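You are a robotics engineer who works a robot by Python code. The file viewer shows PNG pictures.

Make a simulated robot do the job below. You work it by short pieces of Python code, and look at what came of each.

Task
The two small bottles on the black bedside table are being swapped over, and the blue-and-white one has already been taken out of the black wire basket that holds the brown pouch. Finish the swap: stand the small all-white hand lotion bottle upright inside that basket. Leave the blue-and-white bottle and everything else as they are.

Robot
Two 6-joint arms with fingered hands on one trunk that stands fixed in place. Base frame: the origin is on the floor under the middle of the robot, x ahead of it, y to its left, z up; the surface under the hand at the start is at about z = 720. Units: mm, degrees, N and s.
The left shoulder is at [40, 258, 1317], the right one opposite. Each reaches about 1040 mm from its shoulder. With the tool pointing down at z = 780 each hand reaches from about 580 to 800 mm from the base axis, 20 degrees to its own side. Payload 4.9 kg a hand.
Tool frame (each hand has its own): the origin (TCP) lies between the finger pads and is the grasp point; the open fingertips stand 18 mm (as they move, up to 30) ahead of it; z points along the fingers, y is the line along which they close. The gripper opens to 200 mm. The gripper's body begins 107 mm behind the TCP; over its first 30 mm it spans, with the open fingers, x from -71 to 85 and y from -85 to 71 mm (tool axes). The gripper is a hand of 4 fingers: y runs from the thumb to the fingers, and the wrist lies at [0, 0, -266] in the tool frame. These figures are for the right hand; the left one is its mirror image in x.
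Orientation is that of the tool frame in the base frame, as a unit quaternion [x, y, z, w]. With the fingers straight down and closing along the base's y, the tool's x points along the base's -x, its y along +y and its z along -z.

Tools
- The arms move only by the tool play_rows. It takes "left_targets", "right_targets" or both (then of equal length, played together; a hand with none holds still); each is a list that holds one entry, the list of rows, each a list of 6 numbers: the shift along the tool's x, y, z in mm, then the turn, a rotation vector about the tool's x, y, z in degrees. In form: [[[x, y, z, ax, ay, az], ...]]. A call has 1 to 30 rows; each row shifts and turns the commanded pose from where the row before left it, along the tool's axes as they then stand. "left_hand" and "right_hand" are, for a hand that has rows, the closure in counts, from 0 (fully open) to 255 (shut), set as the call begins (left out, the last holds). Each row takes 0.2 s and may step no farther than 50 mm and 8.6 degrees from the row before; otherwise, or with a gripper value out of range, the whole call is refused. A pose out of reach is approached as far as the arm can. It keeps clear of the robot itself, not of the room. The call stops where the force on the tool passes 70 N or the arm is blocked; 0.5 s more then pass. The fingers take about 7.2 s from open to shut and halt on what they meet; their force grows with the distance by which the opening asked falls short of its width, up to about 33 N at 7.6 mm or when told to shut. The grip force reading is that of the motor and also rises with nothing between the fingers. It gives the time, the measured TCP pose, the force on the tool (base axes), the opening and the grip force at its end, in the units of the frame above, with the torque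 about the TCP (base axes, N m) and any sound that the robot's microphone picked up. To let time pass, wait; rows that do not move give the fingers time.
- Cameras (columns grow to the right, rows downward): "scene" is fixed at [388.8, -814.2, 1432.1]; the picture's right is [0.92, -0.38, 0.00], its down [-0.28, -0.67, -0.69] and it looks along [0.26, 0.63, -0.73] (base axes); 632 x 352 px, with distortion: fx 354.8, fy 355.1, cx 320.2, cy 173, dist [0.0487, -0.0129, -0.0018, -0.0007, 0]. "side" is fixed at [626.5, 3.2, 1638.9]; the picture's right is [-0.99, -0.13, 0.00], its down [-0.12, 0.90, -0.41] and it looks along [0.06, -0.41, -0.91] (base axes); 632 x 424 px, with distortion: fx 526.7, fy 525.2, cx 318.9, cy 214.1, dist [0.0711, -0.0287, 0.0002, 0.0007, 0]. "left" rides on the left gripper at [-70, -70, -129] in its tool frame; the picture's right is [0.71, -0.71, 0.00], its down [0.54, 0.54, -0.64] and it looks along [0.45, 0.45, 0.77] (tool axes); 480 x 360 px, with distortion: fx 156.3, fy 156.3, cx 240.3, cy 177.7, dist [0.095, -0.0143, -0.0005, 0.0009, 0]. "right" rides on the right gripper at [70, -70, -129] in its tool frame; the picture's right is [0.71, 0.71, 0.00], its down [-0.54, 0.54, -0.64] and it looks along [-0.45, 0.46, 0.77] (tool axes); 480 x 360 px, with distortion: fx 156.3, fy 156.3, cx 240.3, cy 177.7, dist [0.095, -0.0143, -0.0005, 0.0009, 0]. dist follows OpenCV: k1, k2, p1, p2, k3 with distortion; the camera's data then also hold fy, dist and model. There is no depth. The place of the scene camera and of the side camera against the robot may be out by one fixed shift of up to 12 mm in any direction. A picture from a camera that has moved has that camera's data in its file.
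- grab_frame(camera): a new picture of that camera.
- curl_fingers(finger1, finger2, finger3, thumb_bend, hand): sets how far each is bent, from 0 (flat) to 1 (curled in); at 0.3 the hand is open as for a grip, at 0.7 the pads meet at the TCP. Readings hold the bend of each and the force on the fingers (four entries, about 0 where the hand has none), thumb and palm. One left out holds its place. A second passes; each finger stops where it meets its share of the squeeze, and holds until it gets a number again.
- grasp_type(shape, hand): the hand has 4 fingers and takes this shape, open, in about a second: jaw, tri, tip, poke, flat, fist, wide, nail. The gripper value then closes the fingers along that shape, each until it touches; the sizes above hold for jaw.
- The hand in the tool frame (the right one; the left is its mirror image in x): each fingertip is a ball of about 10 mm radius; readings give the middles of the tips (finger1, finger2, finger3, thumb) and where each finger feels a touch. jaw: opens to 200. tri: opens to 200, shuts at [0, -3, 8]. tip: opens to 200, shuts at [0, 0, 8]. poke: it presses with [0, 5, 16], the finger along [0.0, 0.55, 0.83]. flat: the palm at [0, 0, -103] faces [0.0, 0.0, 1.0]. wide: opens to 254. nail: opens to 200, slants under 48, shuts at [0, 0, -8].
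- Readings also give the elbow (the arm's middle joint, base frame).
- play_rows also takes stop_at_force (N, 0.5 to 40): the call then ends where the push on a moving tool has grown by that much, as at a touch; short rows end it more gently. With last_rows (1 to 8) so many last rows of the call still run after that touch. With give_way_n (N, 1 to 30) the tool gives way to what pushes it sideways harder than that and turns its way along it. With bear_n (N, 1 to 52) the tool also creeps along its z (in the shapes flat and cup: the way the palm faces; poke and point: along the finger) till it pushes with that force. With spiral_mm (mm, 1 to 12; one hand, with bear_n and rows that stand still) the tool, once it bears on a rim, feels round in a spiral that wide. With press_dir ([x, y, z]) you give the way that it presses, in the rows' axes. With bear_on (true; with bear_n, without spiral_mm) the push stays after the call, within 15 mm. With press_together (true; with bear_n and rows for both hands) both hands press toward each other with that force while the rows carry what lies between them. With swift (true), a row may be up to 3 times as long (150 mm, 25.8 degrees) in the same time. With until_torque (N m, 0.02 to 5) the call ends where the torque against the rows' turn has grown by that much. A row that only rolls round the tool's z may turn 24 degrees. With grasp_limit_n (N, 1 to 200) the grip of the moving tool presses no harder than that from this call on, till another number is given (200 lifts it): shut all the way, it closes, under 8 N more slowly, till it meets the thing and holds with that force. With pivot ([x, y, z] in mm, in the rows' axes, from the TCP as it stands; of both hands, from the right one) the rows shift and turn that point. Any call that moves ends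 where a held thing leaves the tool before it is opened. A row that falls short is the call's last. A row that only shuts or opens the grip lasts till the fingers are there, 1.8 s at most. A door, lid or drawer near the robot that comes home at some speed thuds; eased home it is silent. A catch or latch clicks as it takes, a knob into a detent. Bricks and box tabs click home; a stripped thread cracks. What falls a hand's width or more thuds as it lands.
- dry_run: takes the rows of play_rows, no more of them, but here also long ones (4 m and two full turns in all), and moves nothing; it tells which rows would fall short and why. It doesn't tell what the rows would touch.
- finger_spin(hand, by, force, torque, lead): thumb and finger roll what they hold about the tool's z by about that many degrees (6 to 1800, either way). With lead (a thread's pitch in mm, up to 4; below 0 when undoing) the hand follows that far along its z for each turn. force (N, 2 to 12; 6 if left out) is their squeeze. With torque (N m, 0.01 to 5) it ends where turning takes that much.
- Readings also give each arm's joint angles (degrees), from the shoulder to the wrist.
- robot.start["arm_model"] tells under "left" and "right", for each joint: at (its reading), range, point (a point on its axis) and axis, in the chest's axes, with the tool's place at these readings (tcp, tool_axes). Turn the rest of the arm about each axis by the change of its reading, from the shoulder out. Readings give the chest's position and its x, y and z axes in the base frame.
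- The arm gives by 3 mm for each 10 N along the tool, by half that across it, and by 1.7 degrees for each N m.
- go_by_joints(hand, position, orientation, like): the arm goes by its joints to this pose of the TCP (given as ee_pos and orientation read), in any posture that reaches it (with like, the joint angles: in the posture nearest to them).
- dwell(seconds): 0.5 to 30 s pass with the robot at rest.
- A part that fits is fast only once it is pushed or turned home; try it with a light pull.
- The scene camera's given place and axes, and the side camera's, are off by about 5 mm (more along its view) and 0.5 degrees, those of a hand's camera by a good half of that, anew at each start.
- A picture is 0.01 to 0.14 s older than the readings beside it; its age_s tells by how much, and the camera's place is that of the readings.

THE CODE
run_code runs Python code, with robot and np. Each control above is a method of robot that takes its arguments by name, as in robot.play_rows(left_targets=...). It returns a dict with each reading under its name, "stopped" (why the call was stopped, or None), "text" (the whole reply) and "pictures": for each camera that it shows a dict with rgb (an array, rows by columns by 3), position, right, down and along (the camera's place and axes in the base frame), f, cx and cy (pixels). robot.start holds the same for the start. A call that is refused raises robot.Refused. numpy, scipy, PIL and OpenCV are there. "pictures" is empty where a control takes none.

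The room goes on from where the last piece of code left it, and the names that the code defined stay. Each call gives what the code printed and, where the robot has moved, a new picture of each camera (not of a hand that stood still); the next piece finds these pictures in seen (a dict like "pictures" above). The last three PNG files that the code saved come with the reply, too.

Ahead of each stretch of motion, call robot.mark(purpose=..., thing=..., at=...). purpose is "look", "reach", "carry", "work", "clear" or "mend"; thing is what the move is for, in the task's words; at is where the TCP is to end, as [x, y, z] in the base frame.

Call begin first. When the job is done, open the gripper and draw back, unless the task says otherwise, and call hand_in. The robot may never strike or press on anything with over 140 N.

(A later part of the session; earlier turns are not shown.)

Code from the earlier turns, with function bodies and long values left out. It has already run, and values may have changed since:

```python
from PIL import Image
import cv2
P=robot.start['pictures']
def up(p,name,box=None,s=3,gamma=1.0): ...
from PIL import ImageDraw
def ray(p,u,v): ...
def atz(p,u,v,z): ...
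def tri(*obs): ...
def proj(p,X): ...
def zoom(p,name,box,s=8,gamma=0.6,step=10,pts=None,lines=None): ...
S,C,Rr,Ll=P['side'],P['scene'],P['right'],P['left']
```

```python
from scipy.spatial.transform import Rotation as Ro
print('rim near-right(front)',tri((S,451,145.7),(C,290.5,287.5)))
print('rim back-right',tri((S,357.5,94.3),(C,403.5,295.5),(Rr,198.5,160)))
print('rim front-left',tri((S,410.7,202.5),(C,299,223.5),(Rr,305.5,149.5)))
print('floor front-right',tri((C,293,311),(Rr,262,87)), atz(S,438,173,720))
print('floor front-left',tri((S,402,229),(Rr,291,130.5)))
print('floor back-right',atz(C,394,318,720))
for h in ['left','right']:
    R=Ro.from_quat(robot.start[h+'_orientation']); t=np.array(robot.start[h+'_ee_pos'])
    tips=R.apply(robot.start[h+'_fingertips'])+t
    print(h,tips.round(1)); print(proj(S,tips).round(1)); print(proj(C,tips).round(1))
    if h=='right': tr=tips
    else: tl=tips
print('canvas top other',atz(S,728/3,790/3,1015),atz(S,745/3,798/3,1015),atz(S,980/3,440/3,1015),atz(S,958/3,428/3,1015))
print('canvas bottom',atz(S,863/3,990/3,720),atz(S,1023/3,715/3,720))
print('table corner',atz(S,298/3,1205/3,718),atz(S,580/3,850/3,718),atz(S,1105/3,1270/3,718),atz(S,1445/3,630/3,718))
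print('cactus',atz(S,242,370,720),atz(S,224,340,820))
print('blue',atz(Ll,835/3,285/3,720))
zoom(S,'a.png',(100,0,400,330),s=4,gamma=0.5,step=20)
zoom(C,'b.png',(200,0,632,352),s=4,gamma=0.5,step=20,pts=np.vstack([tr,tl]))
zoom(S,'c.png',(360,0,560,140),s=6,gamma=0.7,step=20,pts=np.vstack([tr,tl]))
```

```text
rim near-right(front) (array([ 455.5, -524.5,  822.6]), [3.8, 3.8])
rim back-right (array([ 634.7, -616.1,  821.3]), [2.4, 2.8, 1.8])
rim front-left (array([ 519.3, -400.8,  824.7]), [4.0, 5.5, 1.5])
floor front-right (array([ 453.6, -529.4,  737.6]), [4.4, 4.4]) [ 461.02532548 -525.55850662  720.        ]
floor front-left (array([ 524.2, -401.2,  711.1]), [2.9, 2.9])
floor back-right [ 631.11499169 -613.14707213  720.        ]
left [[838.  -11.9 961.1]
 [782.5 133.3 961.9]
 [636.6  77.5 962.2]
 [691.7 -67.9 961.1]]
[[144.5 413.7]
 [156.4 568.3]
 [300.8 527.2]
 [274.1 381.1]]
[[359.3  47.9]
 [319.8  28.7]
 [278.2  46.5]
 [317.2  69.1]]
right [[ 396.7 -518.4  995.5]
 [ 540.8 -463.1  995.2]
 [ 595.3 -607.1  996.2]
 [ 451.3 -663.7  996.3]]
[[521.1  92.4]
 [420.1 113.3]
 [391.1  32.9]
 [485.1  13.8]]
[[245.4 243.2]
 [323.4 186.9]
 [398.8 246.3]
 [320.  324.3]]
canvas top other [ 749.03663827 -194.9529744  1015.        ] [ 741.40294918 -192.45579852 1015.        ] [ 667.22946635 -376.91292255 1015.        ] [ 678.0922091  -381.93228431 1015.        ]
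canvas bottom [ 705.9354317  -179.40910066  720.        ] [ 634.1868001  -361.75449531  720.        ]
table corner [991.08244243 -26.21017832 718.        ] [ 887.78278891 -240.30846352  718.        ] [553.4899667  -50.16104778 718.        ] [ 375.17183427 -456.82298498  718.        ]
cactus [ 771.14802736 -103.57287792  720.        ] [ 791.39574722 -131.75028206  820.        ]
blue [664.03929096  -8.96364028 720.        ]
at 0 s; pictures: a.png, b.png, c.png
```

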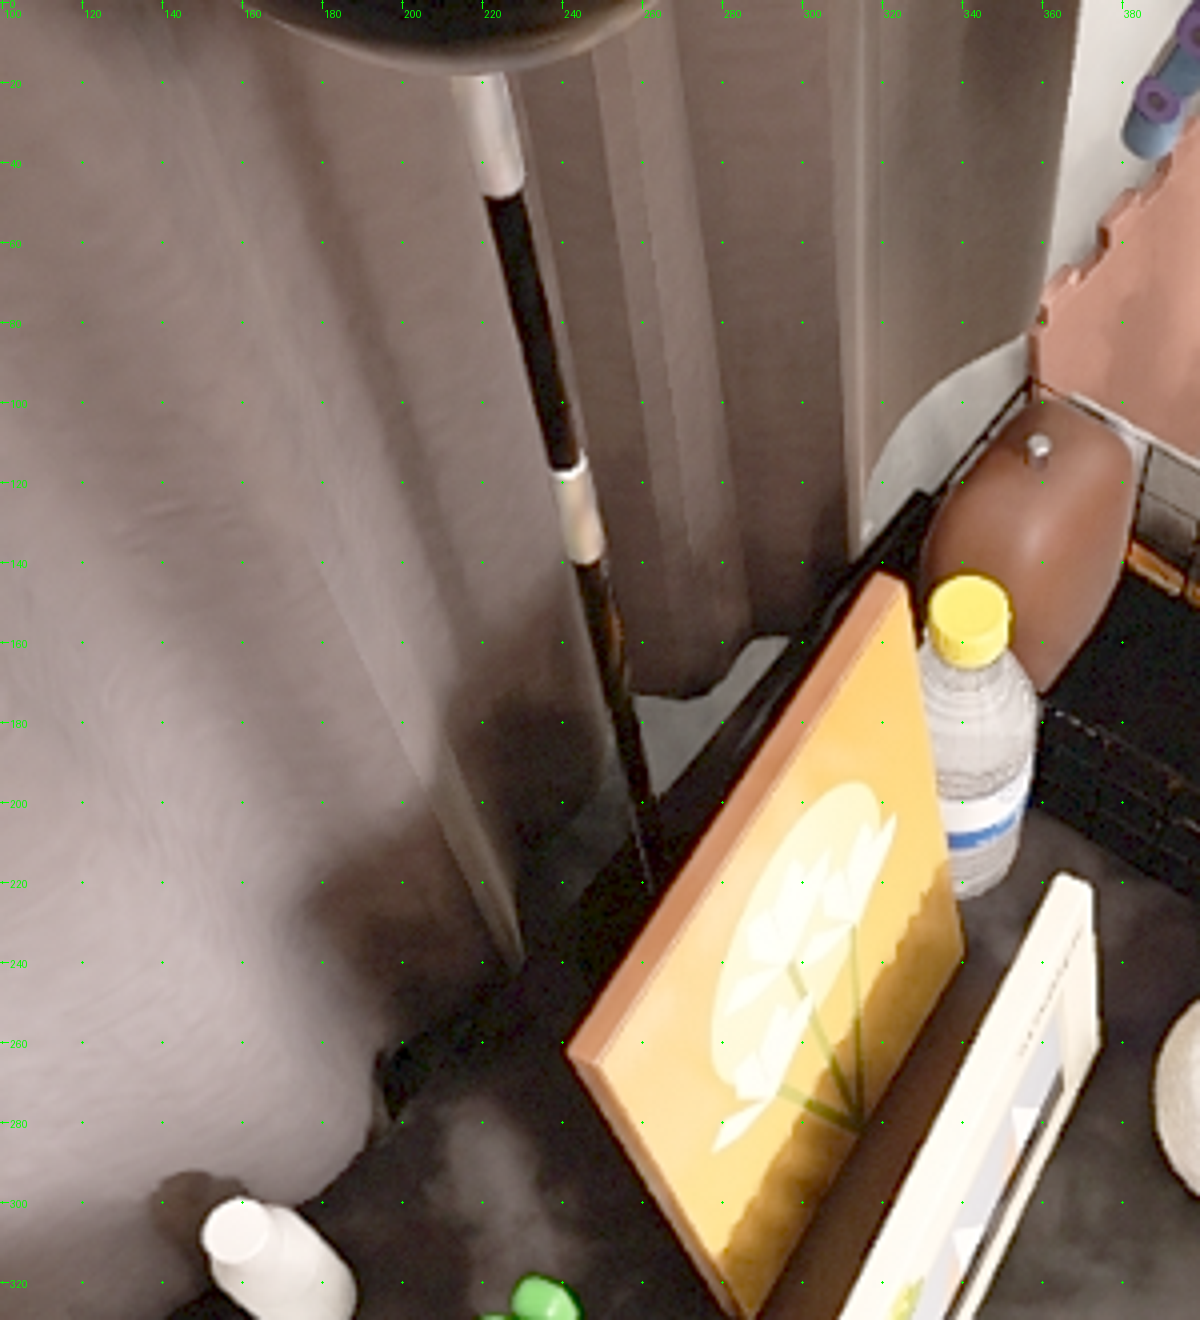

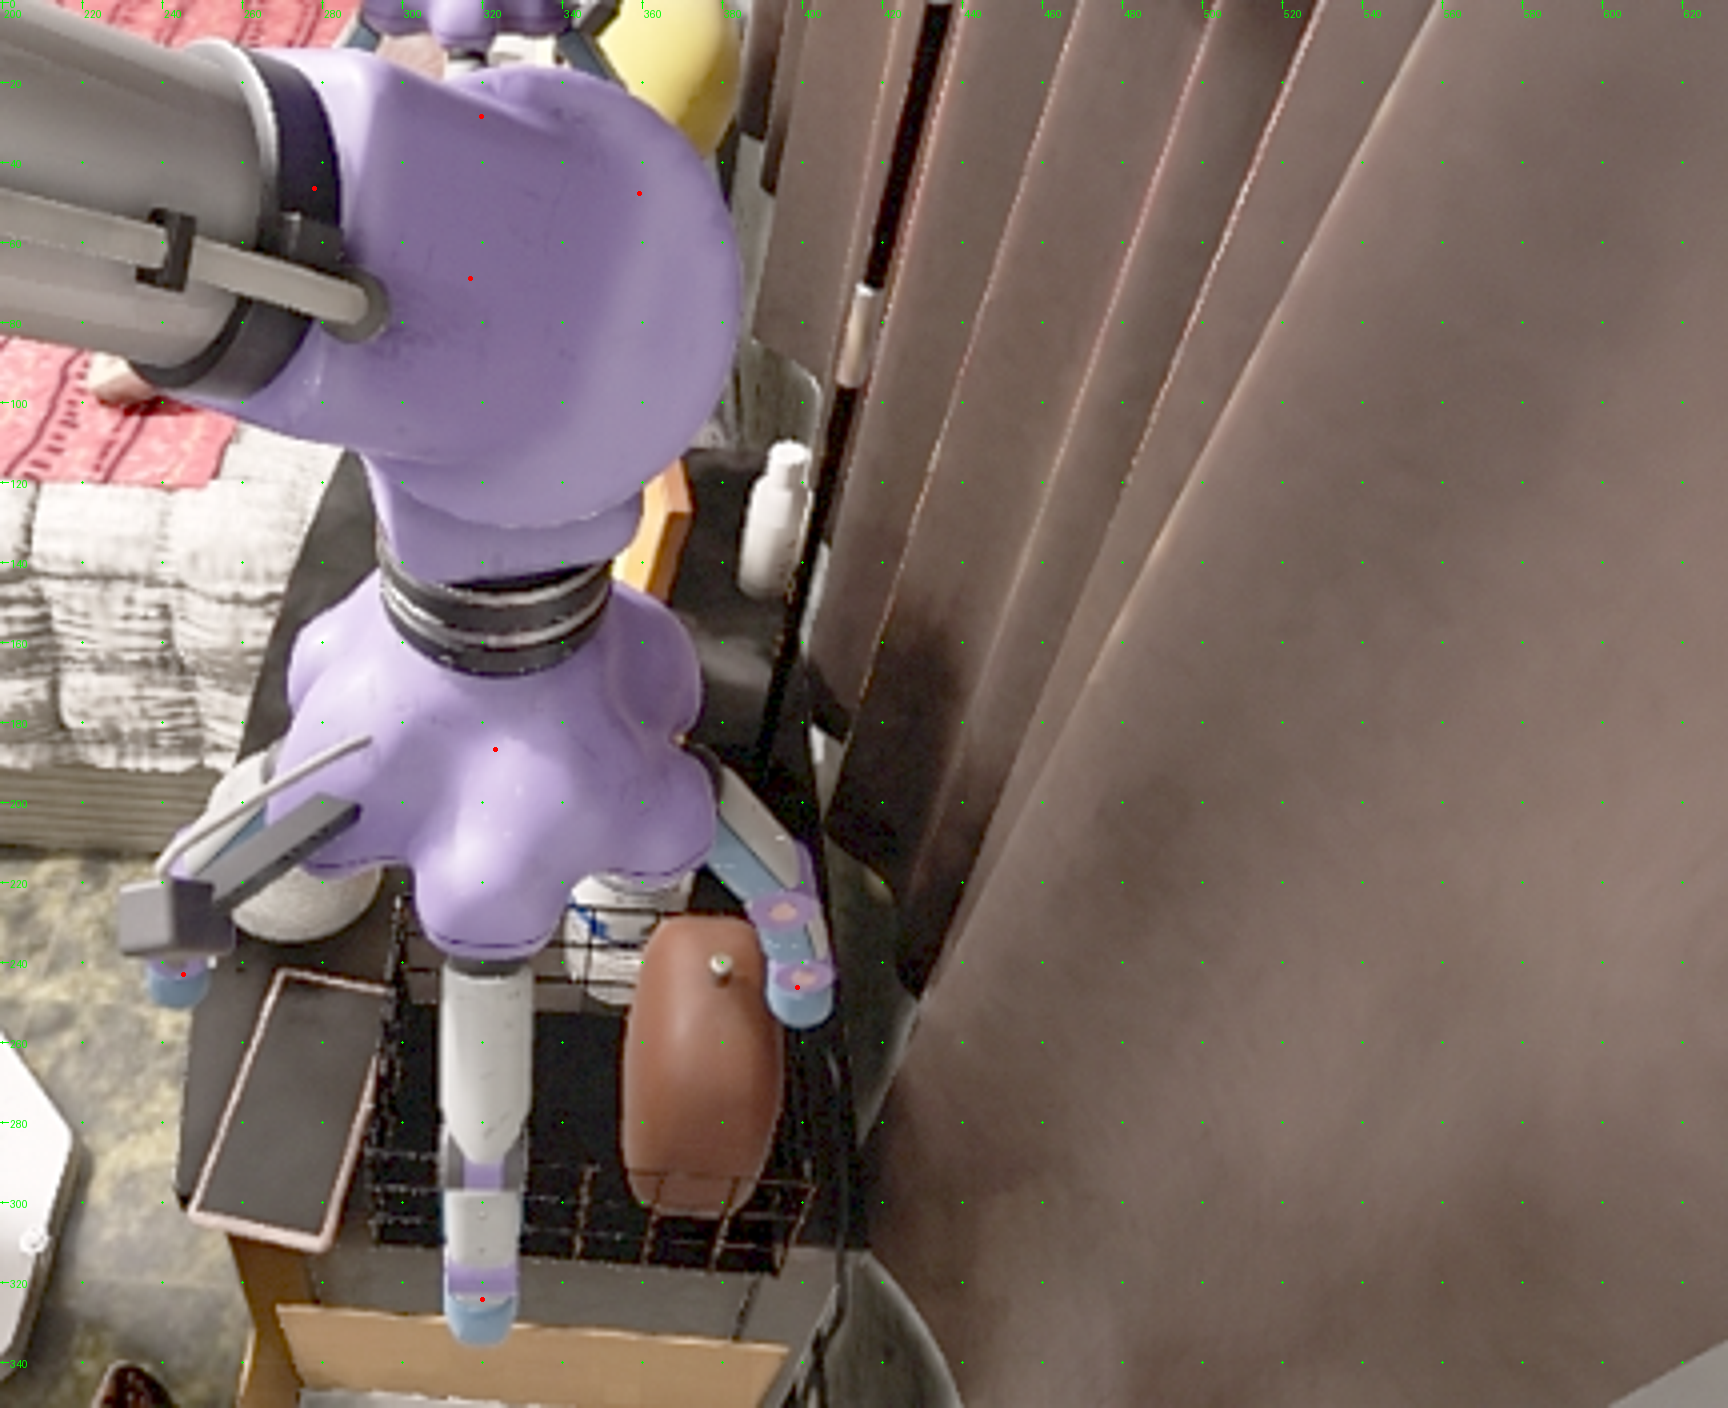

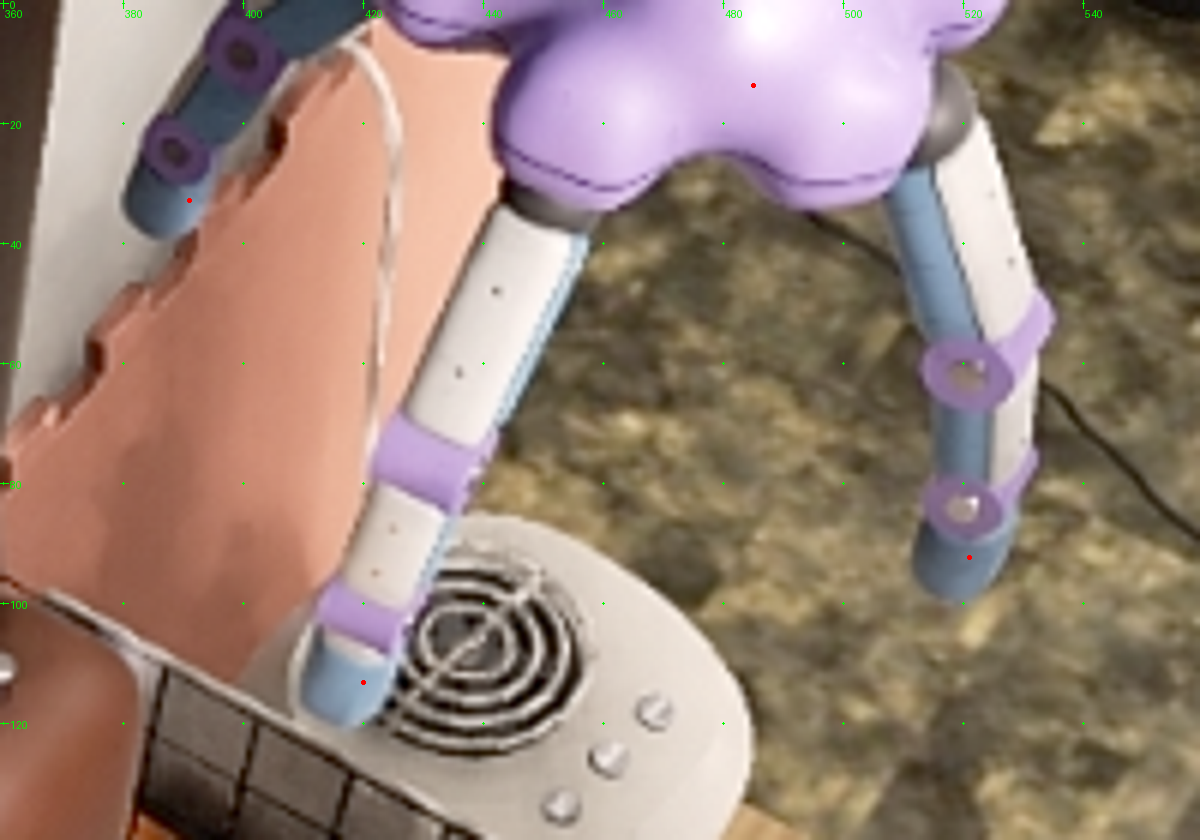

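```python
U=np.array([.912,-.410,0]);V=np.array([.410,.912,0])
def uv(X): X=np.array(X); return np.array([X@U,X@V,X[2]]).round(0)
def avg(cam,n=8):
    fr=[robot.grab_frame(camera=cam)['pictures'][cam] for i in range(n)]
    p=dict(fr[0]); p['rgb']=np.mean([f['rgb'] for f in fr],0); return p
S,C,Rr,Ll=[avg(c) for c in ['side','scene','right','left']]
S0,C0,R0,L0=S,C,Rr,Ll
for z in [1200,1250,1280,1300,1350,1400]: print(z,proj(S,[769,-354.5,z]))
for a in [(229,242),(255,173),(275,174),(296,159),(313,140),(192,285),(98,388),(72,384)]:
    for b in [(400,165),(406,208),(428,250),(412,285),(404,135),(386,84),(402,95),(404,183),(391,47),(388,33),(422,222)]:
        X,e=tri((S,*a),(C,*b))
        if max(e)<12: print(a,b,X,uv(X),e)
zoom(S,'a.png',(0,200,280,424),s=5,gamma=0.45,step=20)
zoom(C,'b.png',(360,0,470,300),s=5,gamma=0.45,step=20)
zoom(Ll,'c.png',(20,0,360,160),s=5,gamma=0.5,step=20)
```

```text
1200 [[229.62955894  60.16656378]]
1250 [[221.33377307  24.44195306]]
1280 [[215.54902653  -0.42338271]]
1300 [[211.28524655 -18.73201442]]
1350 [[198.86987234 -71.98456318]]
1400 [[ 183.18309778 -139.24939763]]
(229, 242) (400, 165) [ 824.  -302.2  786.6] [875.  62. 787.] [0.9, 0.9]
(229, 242) (406, 208) [ 848.7 -347.4  652.4] [916.  31. 652.] [7.6, 7.6]
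(229, 242) (428, 250) [ 899.9 -411.2  493.4] [989.  -6. 493.] [7.3, 7.3]
(229, 242) (386, 84) [ 783.3 -232.4  990.3] [810. 109. 990.] [6.2, 6.2]
(229, 242) (404, 183) [ 835.8 -321.2  732.5] [894.  50. 732.] [1.7, 1.7]
(229, 242) (422, 222) [ 876.5 -373.7  599.8] [953.  19. 600.] [8.7, 8.7]
(255, 173) (428, 250) [ 817.5 -493.6  678.1] [ 948. -115.  678.] [11.1, 11.1]
(255, 173) (404, 135) [ 770.1 -357.3  947.9] [849. -10. 948.] [1.5, 1.5]
(255, 173) (386, 84) [ 746.2 -304.3 1045.8] [ 805.   28. 1046.] [5.0, 5.0]
(255, 173) (402, 95) [ 762.1 -322.6 1023.2] [ 827.   18. 1023.] [6.9, 6.9]
(255, 173) (391, 47) [ 746.2 -280.3 1105.5] [ 795.   50. 1106.] [8.3, 8.3]
(255, 173) (388, 33) [ 742.  -269.  1127.7] [ 787.   59. 1128.] [8.9, 8.9]
(255, 173) (422, 222) [ 804.5 -456.5  751.5] [921. -86. 752.] [8.6, 8.6]
(275, 174) (400, 165) [ 750.3 -388.2  895. ] [843. -46. 895.] [0.2, 0.2]
(275, 174) (406, 208) [ 761.1 -435.6  799.8] [873. -85. 800.] [5.6, 5.6]
(275, 174) (428, 250) [ 789.9 -497.3  694.2] [ 924. -130.  694.] [6.4, 6.4]
(275, 174) (404, 135) [ 750.8 -363.   954.4] [834. -23. 954.] [11.0, 11.0]
(275, 174) (386, 84) [ 730.2 -310.2 1049.3] [ 793.   16. 1049.] [5.8, 5.8]
(275, 174) (404, 183) [ 756.2 -408.3  856.2] [857. -62. 856.] [0.9, 0.9]
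(275, 174) (422, 222) [ 779.2 -460.9  764.7] [ 900. -101.  765.] [7.5, 7.5]
(296, 159) (400, 165) [ 724.4 -408.7  921.8] [828. -76. 922.] [7.0, 7.0]
(296, 159) (406, 208) [ 731.6 -455.7  835.3] [ 854. -116.  835.] [2.8, 2.8]
(296, 159) (412, 285) [ 740.8 -549.2  659. ] [ 901. -197.  659.] [11.4, 11.4]
(296, 159) (386, 84) [ 710.2 -330.  1064.3] [ 783.  -10. 1064.] [11.3, 11.3]
(296, 159) (404, 183) [ 728.7 -428.7  886.4] [840. -92. 886.] [6.7, 6.7]
(313, 140) (400, 165) [ 702.5 -430.8  950.1] [ 817. -105.  950.] [9.7, 9.7]
(313, 140) (406, 208) [ 706.8 -477.2  872.1] [ 840. -145.  872.] [6.0, 6.0]
(313, 140) (412, 285) [ 710.5 -567.9  715.9] [ 881. -227.  716.] [6.4, 6.4]
(313, 140) (404, 183) [ 705.5 -450.6  918.1] [ 828. -122.  918.] [9.6, 9.6]
(192, 285) (400, 165) [ 886.2 -237.5  704.5] [906. 147. 704.] [7.2, 7.2]
(192, 285) (428, 250) [1002.  -339.9  322.9] [1053.  101.  323.] [0.2, 0.2]
(192, 285) (404, 135) [ 873.6 -218.9  801.5] [886. 159. 802.] [8.4, 8.4]
(192, 285) (386, 84) [ 825.6 -177.7  949. ] [826. 176. 949.] [2.2, 2.2]
(192, 285) (404, 183) [ 904.1 -254.5  637.1] [929. 139. 637.] [8.6, 8.6]
(192, 285) (422, 222) [ 963.8 -303.9  465.1] [1004.  118.  465.] [2.2, 2.2]
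(98, 388) (404, 135) [1032.2  -49.1  621.4] [961. 378. 621.] [6.7, 6.7]
(98, 388) (386, 84) [938.  -35.9 843. ] [870. 352. 843.] [11.0, 11.0]
(98, 388) (402, 95) [976.9 -45.  792.6] [909. 359. 793.] [7.2, 7.2]
(98, 388) (391, 47) [912.2 -37.  957.1] [847. 340. 957.] [9.2, 9.2]
(98, 388) (388, 33) [896.5 -35.1 997.5] [832. 336. 998.] [9.9, 9.9]
(72, 384) (402, 95) [1000.5  -39.8  790.1] [929. 374. 790.] [10.2, 10.2]
(72, 384) (391, 47) [930.7 -32.5 956.6] [862. 352. 957.] [4.8, 4.8]
(72, 384) (388, 33) [913.8 -30.8 997.4] [846. 347. 997.] [3.2, 3.2]
at 0 s; pictures: a.png, b.png, c.png
```

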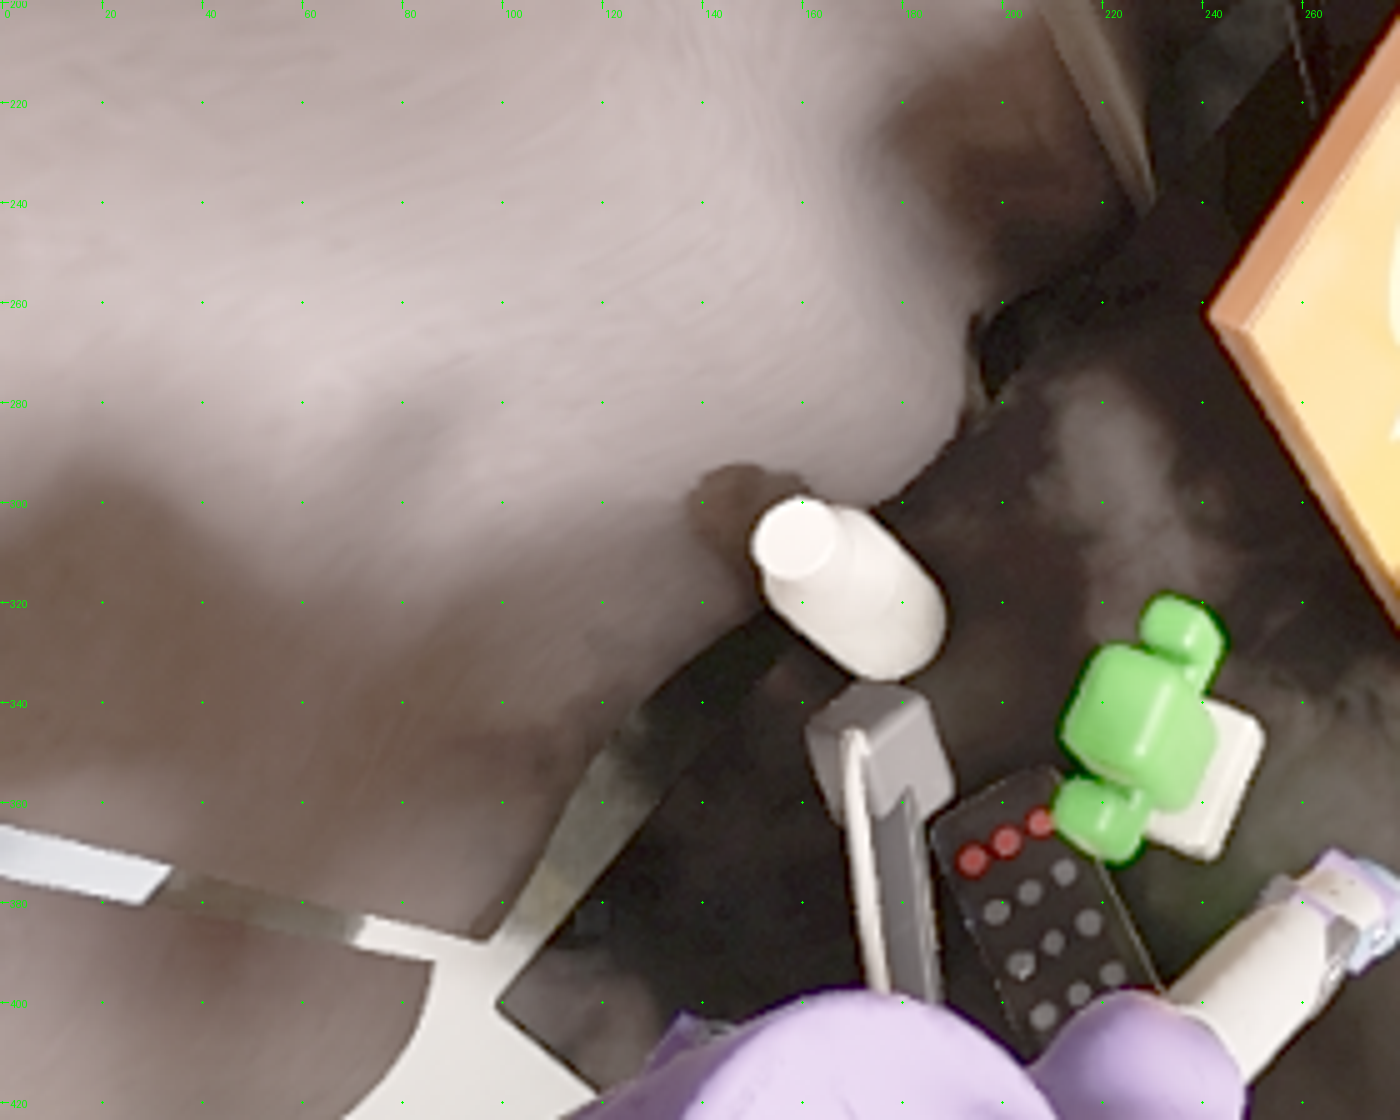

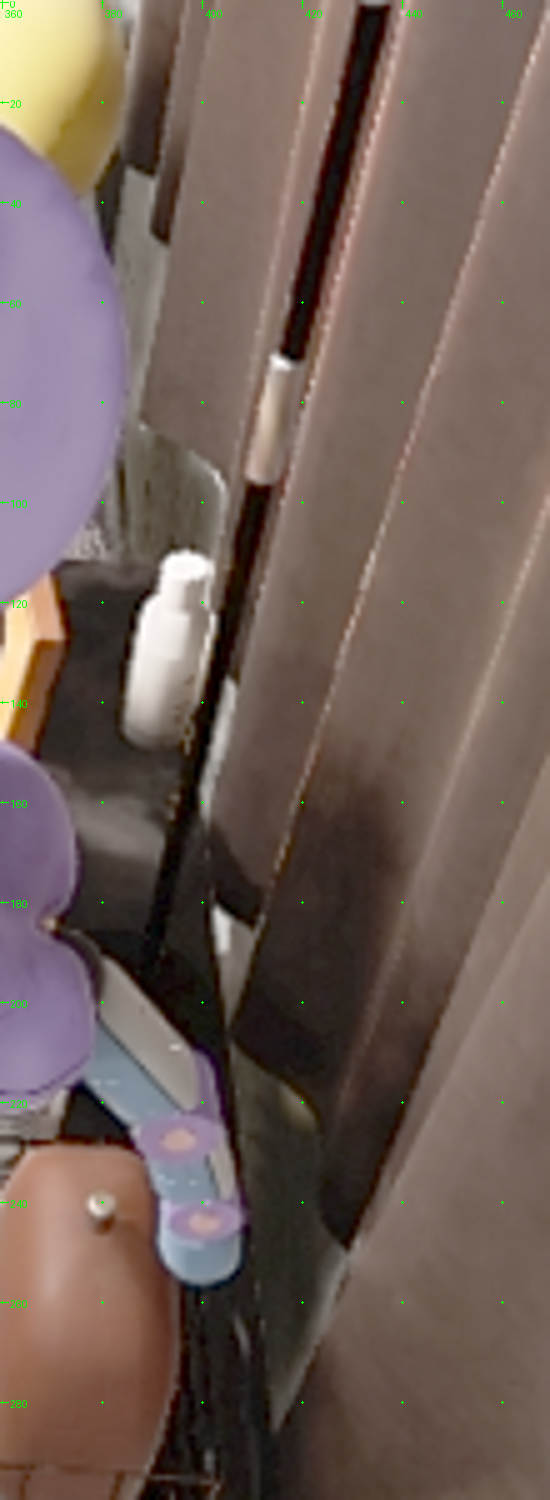

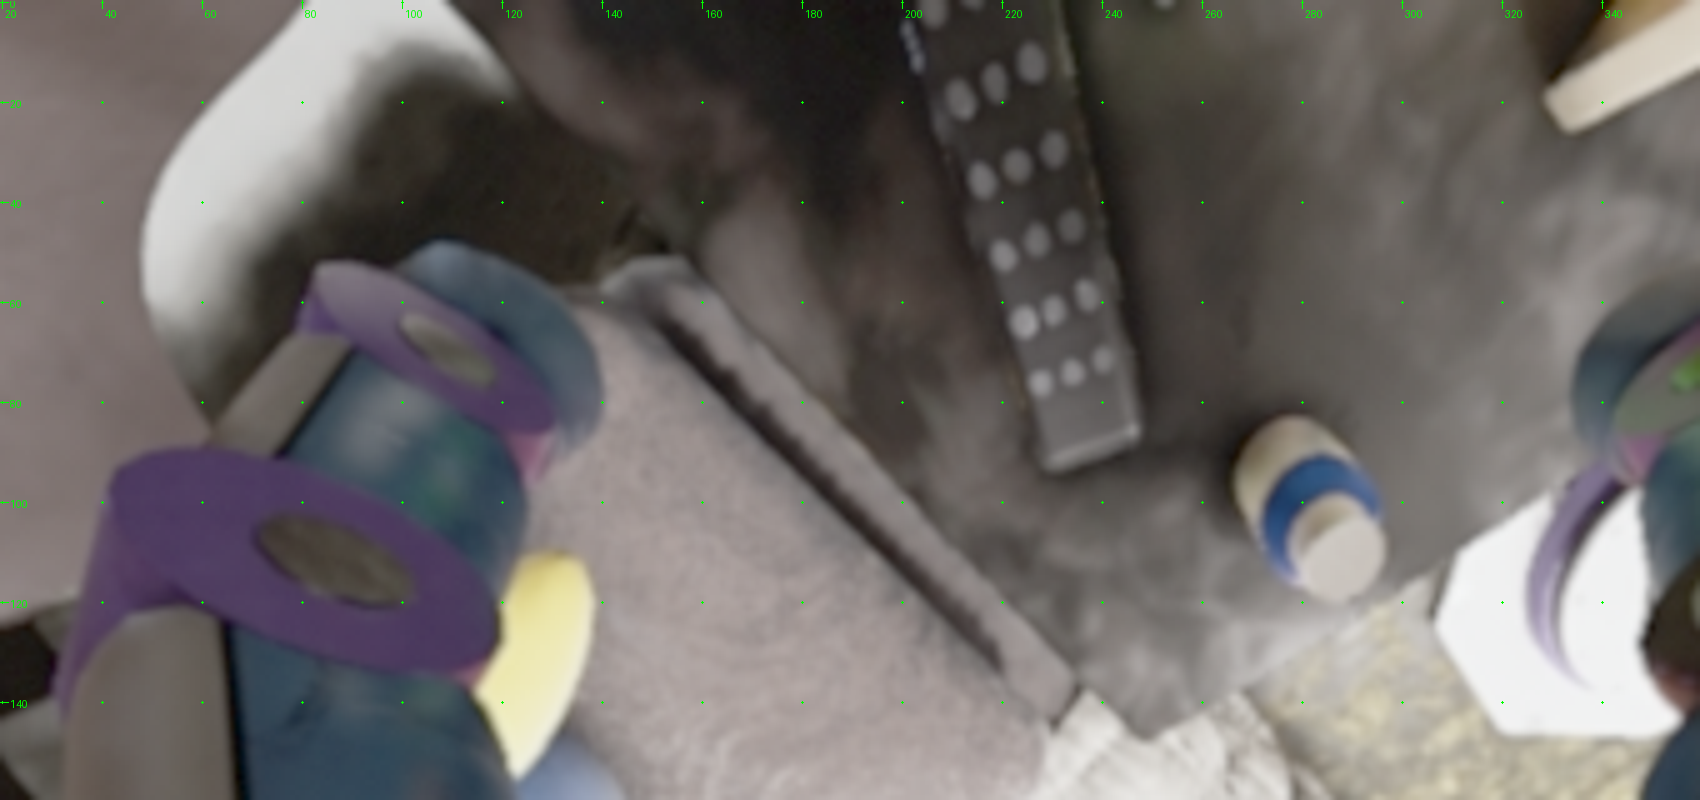

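```python
for a in [(193,262),(192,280),(188,290),(180,298),(152,320),(140,329),(128,340),(115,360),(98,388),(229,242)]:
    print(a,atz(S,*a,650).round(),uv(atz(S,*a,650)))
for b in [(400,165),(406,208),(428,250),(412,285),(404,135),(386,84)]:
    print(b,atz(C,*b,650).round(),uv(atz(C,*b,650)))
zoom(S,'a.png',(370,0,545,130),s=9,gamma=0.8,pts=tr)
zoom(C,'b.png',(220,130,420,345),s=7,gamma=0.8,pts=tr)
zoom(S,'c.png',(230,320,340,424),s=10,gamma=0.8,pts=tl)
```

```text
(193, 262) [ 918. -301.  650.] [960. 102. 650.]
(192, 280) [ 911. -264.  650.] [939. 132. 650.]
(188, 290) [ 914. -244.  650.] [934. 152. 650.]
(180, 298) [ 925. -227.  650.] [937. 173. 650.]
(152, 320) [ 967. -179.  650.] [955. 233. 650.]
(140, 329) [ 984. -160.  650.] [963. 258. 650.]
(128, 340) [1000. -138.  650.] [968. 285. 650.]
(115, 360) [1013. -100.  650.] [964. 324. 650.]
(98, 388) [1027.  -50.  650.] [958. 376. 650.]
(229, 242) [ 857. -352.  650.] [925.  31. 650.]
(400, 165) [ 915. -194.  650.] [914. 198. 650.]
(406, 208) [ 842. -345.  650.] [909.  31. 650.]
(428, 250) [ 821. -480.  650.] [ 946. -101.  650.]
(412, 285) [ 733. -544.  650.] [ 891. -195.  650.]
(404, 135) [1002.  -76.  650.] [945. 341. 650.]
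(386, 84) [1100.  217.  650.] [915. 649. 650.]
at 0 s; pictures: a.png, b.png, c.png
```

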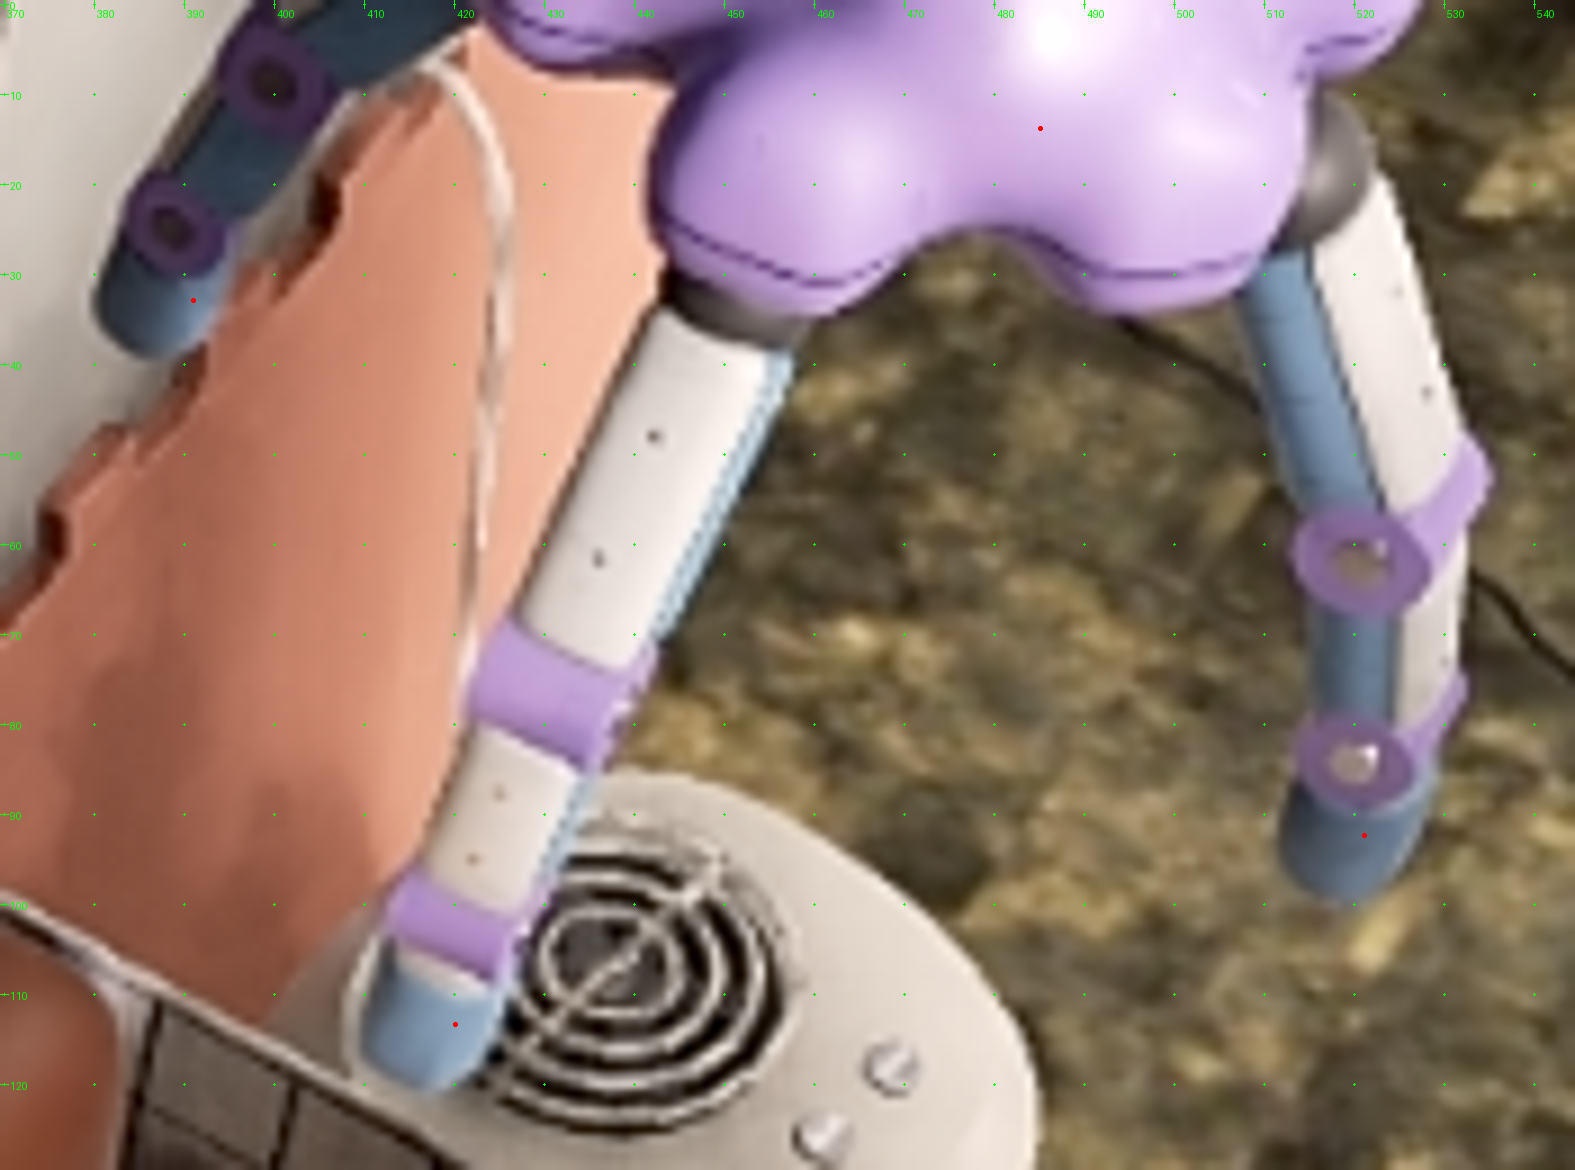

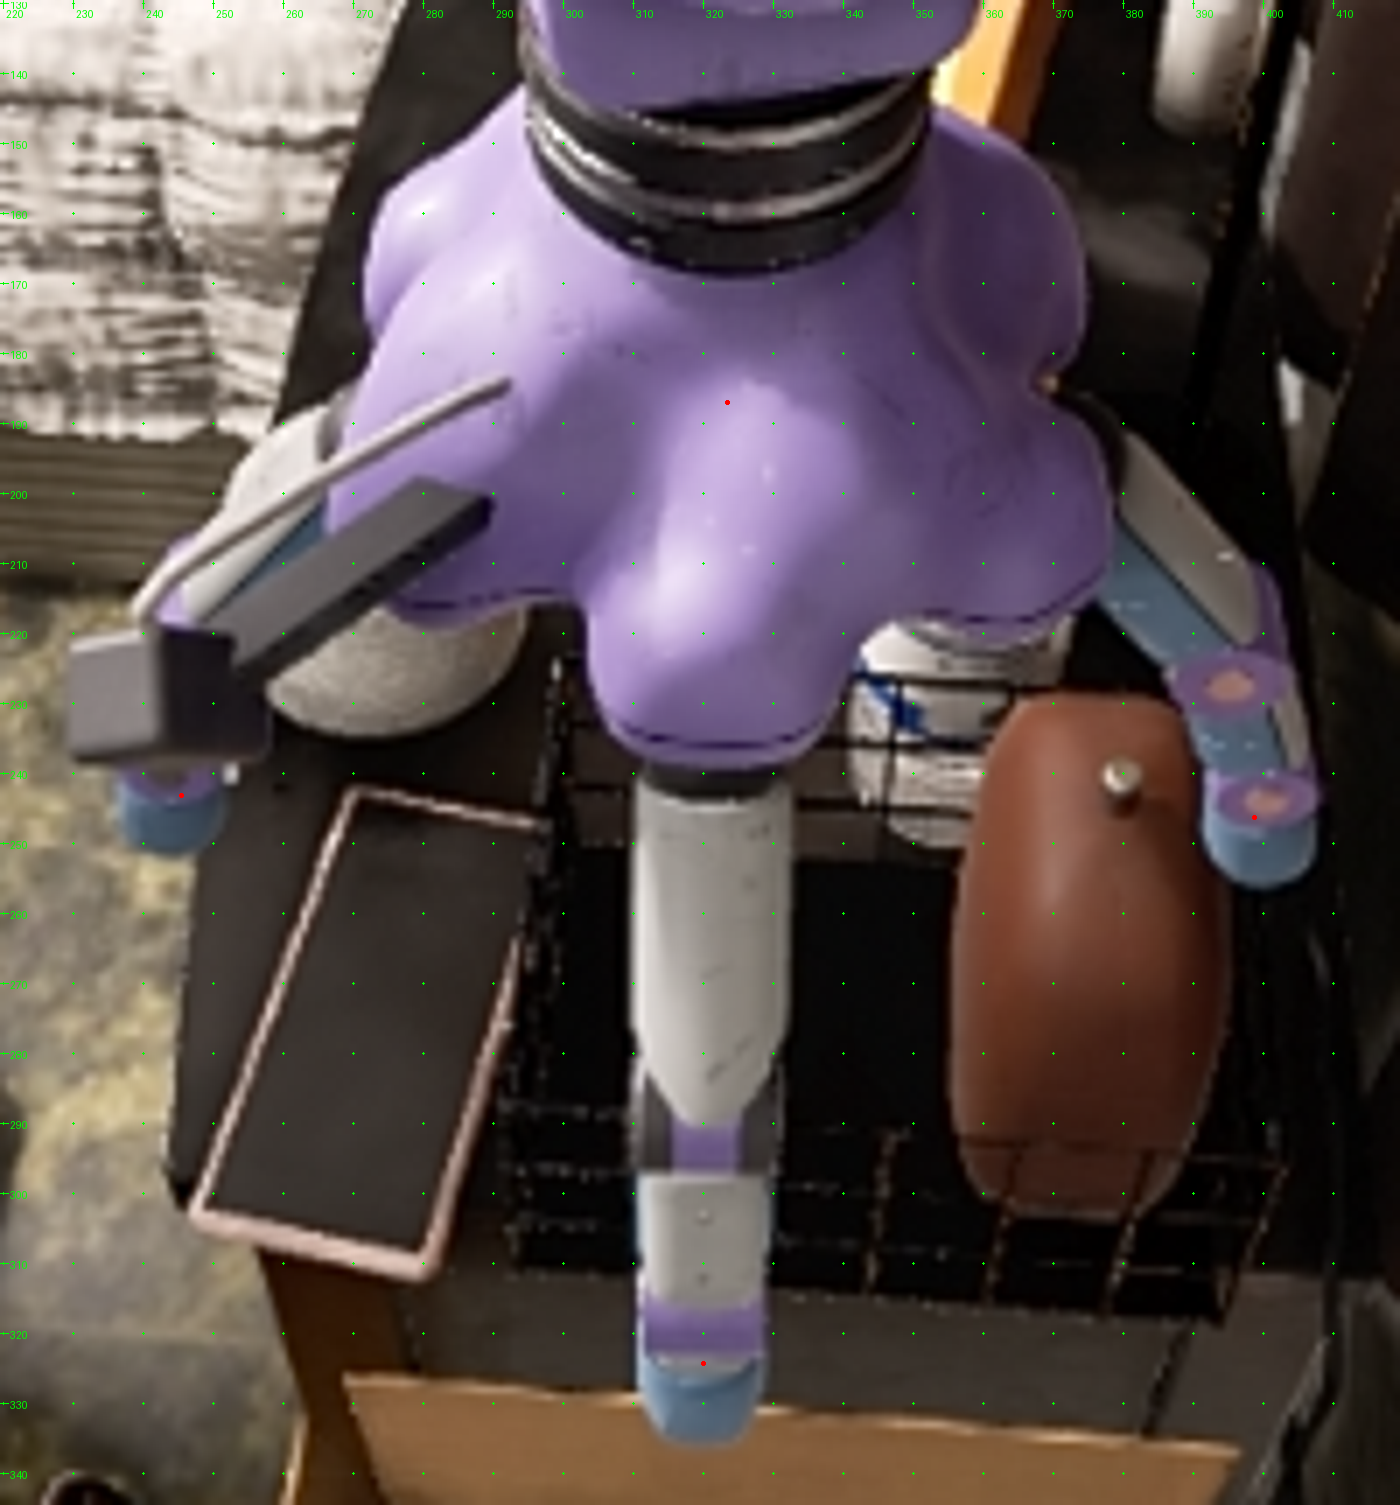

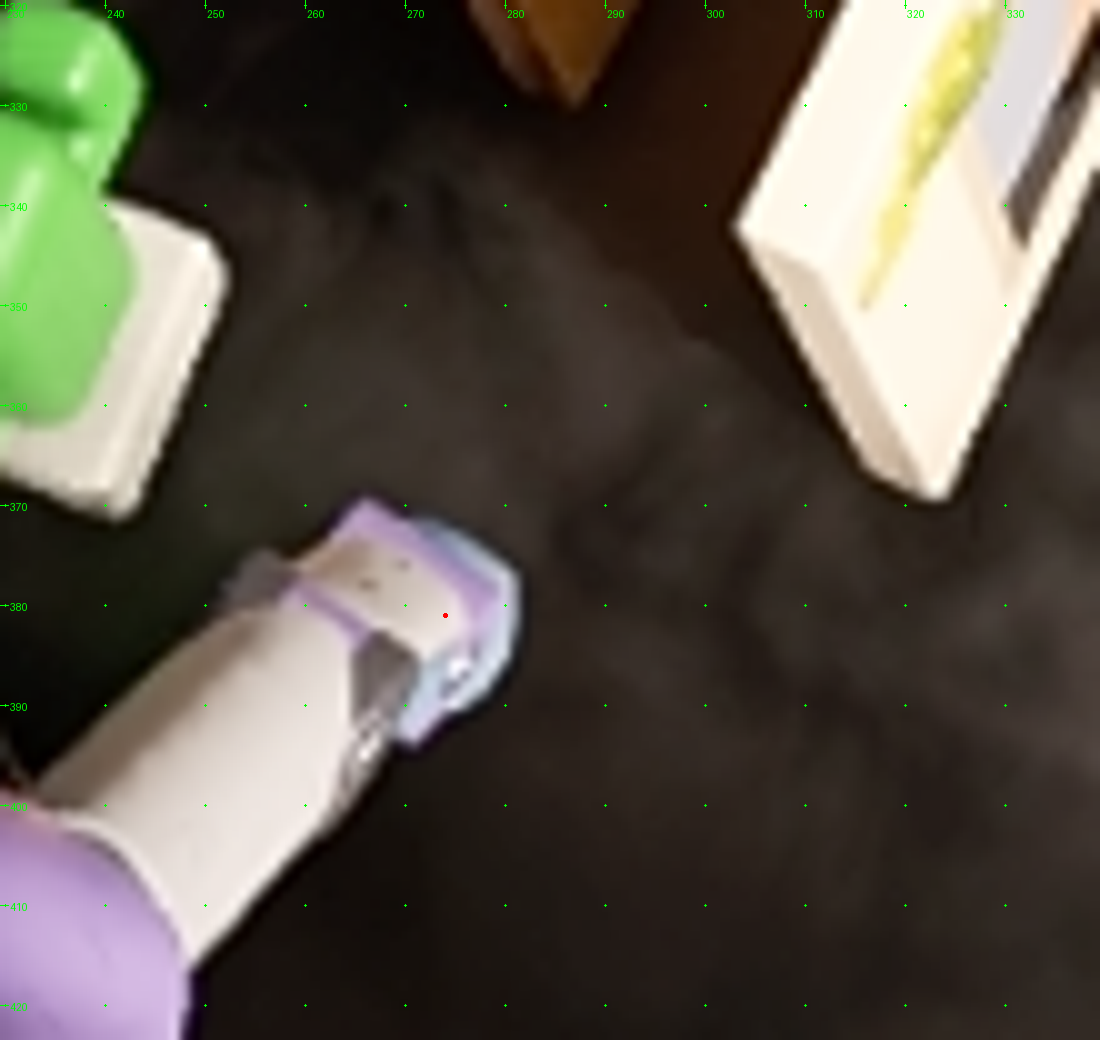

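```python
from scipy.optimize import least_squares
def corr(p,x):
    q=dict(p); A=np.stack([p['right'],p['down'],p['along']],1)
    q['position']=p['position']+A@x[:3]
    A2=A@Ro.from_rotvec(np.radians(x[3:])).as_matrix()
    q['right'],q['down'],q['along']=A2.T
    return q
known=[('side',S0,tr[0],(518.7,93.0)),('side',S0,tr[1],(416.8,113.8)),('side',S0,tr[2],(386.7,32.5)),('side',S0,tl[3],(273,381)),
       ('scene',C0,tr[0],(243.8,244)),('scene',C0,tr[2],(399.6,248.7)),('scene',C0,tr[3],(319.8,327.5))]
t3=lambda a,b:(a/3-.5,b/3-.5)
feat={'cap':[('side',S0,(158.5,307.2)),('scene',C0,(396.7,112.8))],
 'knob':[('side',S0,(359.3,110.8)),('scene',C0,(379.8,240.3)),('right',R0,(232,184.8))],
 'ph1':[('side',S0,(452.5,177)),('scene',C0,(280.3,311.5)),('right',R0,(270.7,73.5))],
 'ph2':[('side',S0,(481.5,198.5)),('scene',C0,(247.5,303.5)),('right',R0,t3(915,143))],
 'ph3':[('scene',C0,(269.7,242.5)),('right',R0,(324,112.5))],
 'ph4':[('side',S0,(404.5,227.3)),('right',R0,(295.8,129.3))],
 'rimBR':[('side',S0,(357.5,94.3)),('scene',C0,(403.5,295.7))],
 'rimFR':[('side',S0,(451,145.7)),('scene',C0,(290.5,287.5))],
 'pole1':[('side',S0,(246.5,140)),('scene',C0,(411.3,95.5))],
 'ycap':[('side',S0,(341.8,151.8)),('right',R0,(277.5,220.5))],
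 'frameb':[('side',S0,(323,369)),('left',L0,(328.5,19))],
}
del feat['frameb']
cams=['side','scene','right']
def BA():
    names=list(feat)
    X0=np.concatenate([tri(*[(p,*q) for c,p,q in feat[n]])[0] for n in names])
    sig=np.array([7,7,8,.5,.5,.5]*2+[2.5,2.5,3,.3,.3,.3])
    def res(x):
        cx={c:x[6*i:6*i+6] for i,c in enumerate(cams)}; r=[x[:18]/sig]
        for c,p,X,q in known: r.append((proj(corr(p,cx[c]),X)[0]-q)/0.8)
        for i,n in enumerate(names):
            for c,p,q in feat[n]: r.append((proj(corr(p,cx[c]),x[18+3*i:21+3*i])[0]-q)/0.5)
        return np.concatenate(r)
    s=least_squares(res,np.r_[np.zeros(18),X0])
    x=s.x; print('cost',round(s.cost,1),'max',np.abs(s.fun[18:]).max().round(1))
    return {c:x[6*i:6*i+6] for i,c in enumerate(cams)},{n:x[18+3*i:21+3*i].round(1) for i,n in enumerate(names)}
print(proj(R0,tr))
CX,PT=BA()
np.set_printoptions(suppress=True,precision=2,linewidth=160)
print(CX);print(PT)
Sc,Cc,Rc=corr(S0,CX['side']),corr(C0,CX['scene']),corr(R0,CX['right'])
Rs=Ro.from_quat(robot.start['right_orientation']);ts=np.array(robot.start['right_ee_pos'])
def toolplane(p,u,v,ax,val):
    o,d=ray(p,u,v);o=Rs.inv().apply(o-ts);d=Rs.inv().apply(d);return o+d*(val-o[ax])/d[ax]
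print('f1',toolplane(Sc,520.7,62,1,12),toolplane(Sc,520,84.2,1,11),toolplane(Sc,513,18,1,0))
print('f3',toolplane(Sc,399.8,8.5,1,12),toolplane(Sc,388.8,25,1,11),toolplane(Cc,395.3,227.5,1,-12),toolplane(Cc,400.4,244,1,-11))
print('lobes',[toolplane(Cc,*q,2,-112) for q in [(320,236),(378,207),(365,218),(374,170),(272,168),(280,216),(266,205)]])
print('lobes',[toolplane(Sc,*q,2,-112) for q in [(443,24),(460,31),(492,30),(508,28),(525,2)]])
print('cam',[toolplane(Cc,*q,2,-140) for q in [(229,222),(229,237),(257,237),(253,220)]])
zoom(R0,'a.png',(40,30,440,260),s=4,gamma=.7,step=20,pts=tr)
```

```text
[[350.40010536  75.22632292]
 [297.66969726 210.59798635]
 [185.46955805 211.03312703]
 [131.39142172  74.9363751 ]]
cost 13.0 max 1.8
{'side': array([ 1.09,  0.42, -0.4 ,  0.05,  0.18,  0.16]), 'scene': array([-3.92, -0.75,  3.92,  0.1 ,  0.55,  0.05]), 'right': array([ 2.38,  1.76, -1.39, -0.14,  0.17,  0.13])}
{'cap': array([ 893.6, -165.8,  838.5]), 'knob': array([ 624.3, -531.6,  889.6]), 'ph1': array([ 430.7, -515.6,  729.6]), 'ph2': array([ 374.7, -475. ,  730.7]), 'ph3': array([ 459.7, -346.7,  714.7]), 'ph4': array([ 515.2, -395.9,  730.8]), 'rimBR': array([ 632.6, -614. ,  826.6]), 'rimFR': array([ 455.1, -523.1,  826.9]), 'pole1': array([ 767.9, -355.5, 1045.1]), 'ycap': array([ 644.4, -419.5,  936.8])}
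f1 [ 92.62  12.   -60.03] [106.13  11.   -20.75] [  57.61    0.   -110.19]
f3 [-92.51  12.   -60.15] [-105.33   11.    -20.61] [-91.64 -12.   -58.72] [-104.58  -11.    -20.03]
lobes [array([   1.47,  -62.24, -112.  ]), array([ -62.64,  -22.28, -112.  ]), array([ -47.09,  -37.85, -112.  ]), array([ -62.98,   35.36, -112.  ]), array([  62.87,   35.38, -112.  ]), array([  45.75,  -37.54, -112.  ]), array([  62.94,  -22.69, -112.  ])]
lobes [array([ -14.11,   56.64, -112.  ]), array([   9.51,   55.9 , -112.  ]), array([  43.33,   33.71, -112.  ]), array([  59.19,   20.43, -112.  ]), array([  59.93,  -30.84, -112.  ])]
cam [array([  90.56,  -66.69, -140.  ]), array([  87.12,  -83.87, -140.  ]), array([  60.81,  -83.3 , -140.  ]), array([  67.59,  -63.77, -140.  ])]
at 0 s; pictures: a.png
```

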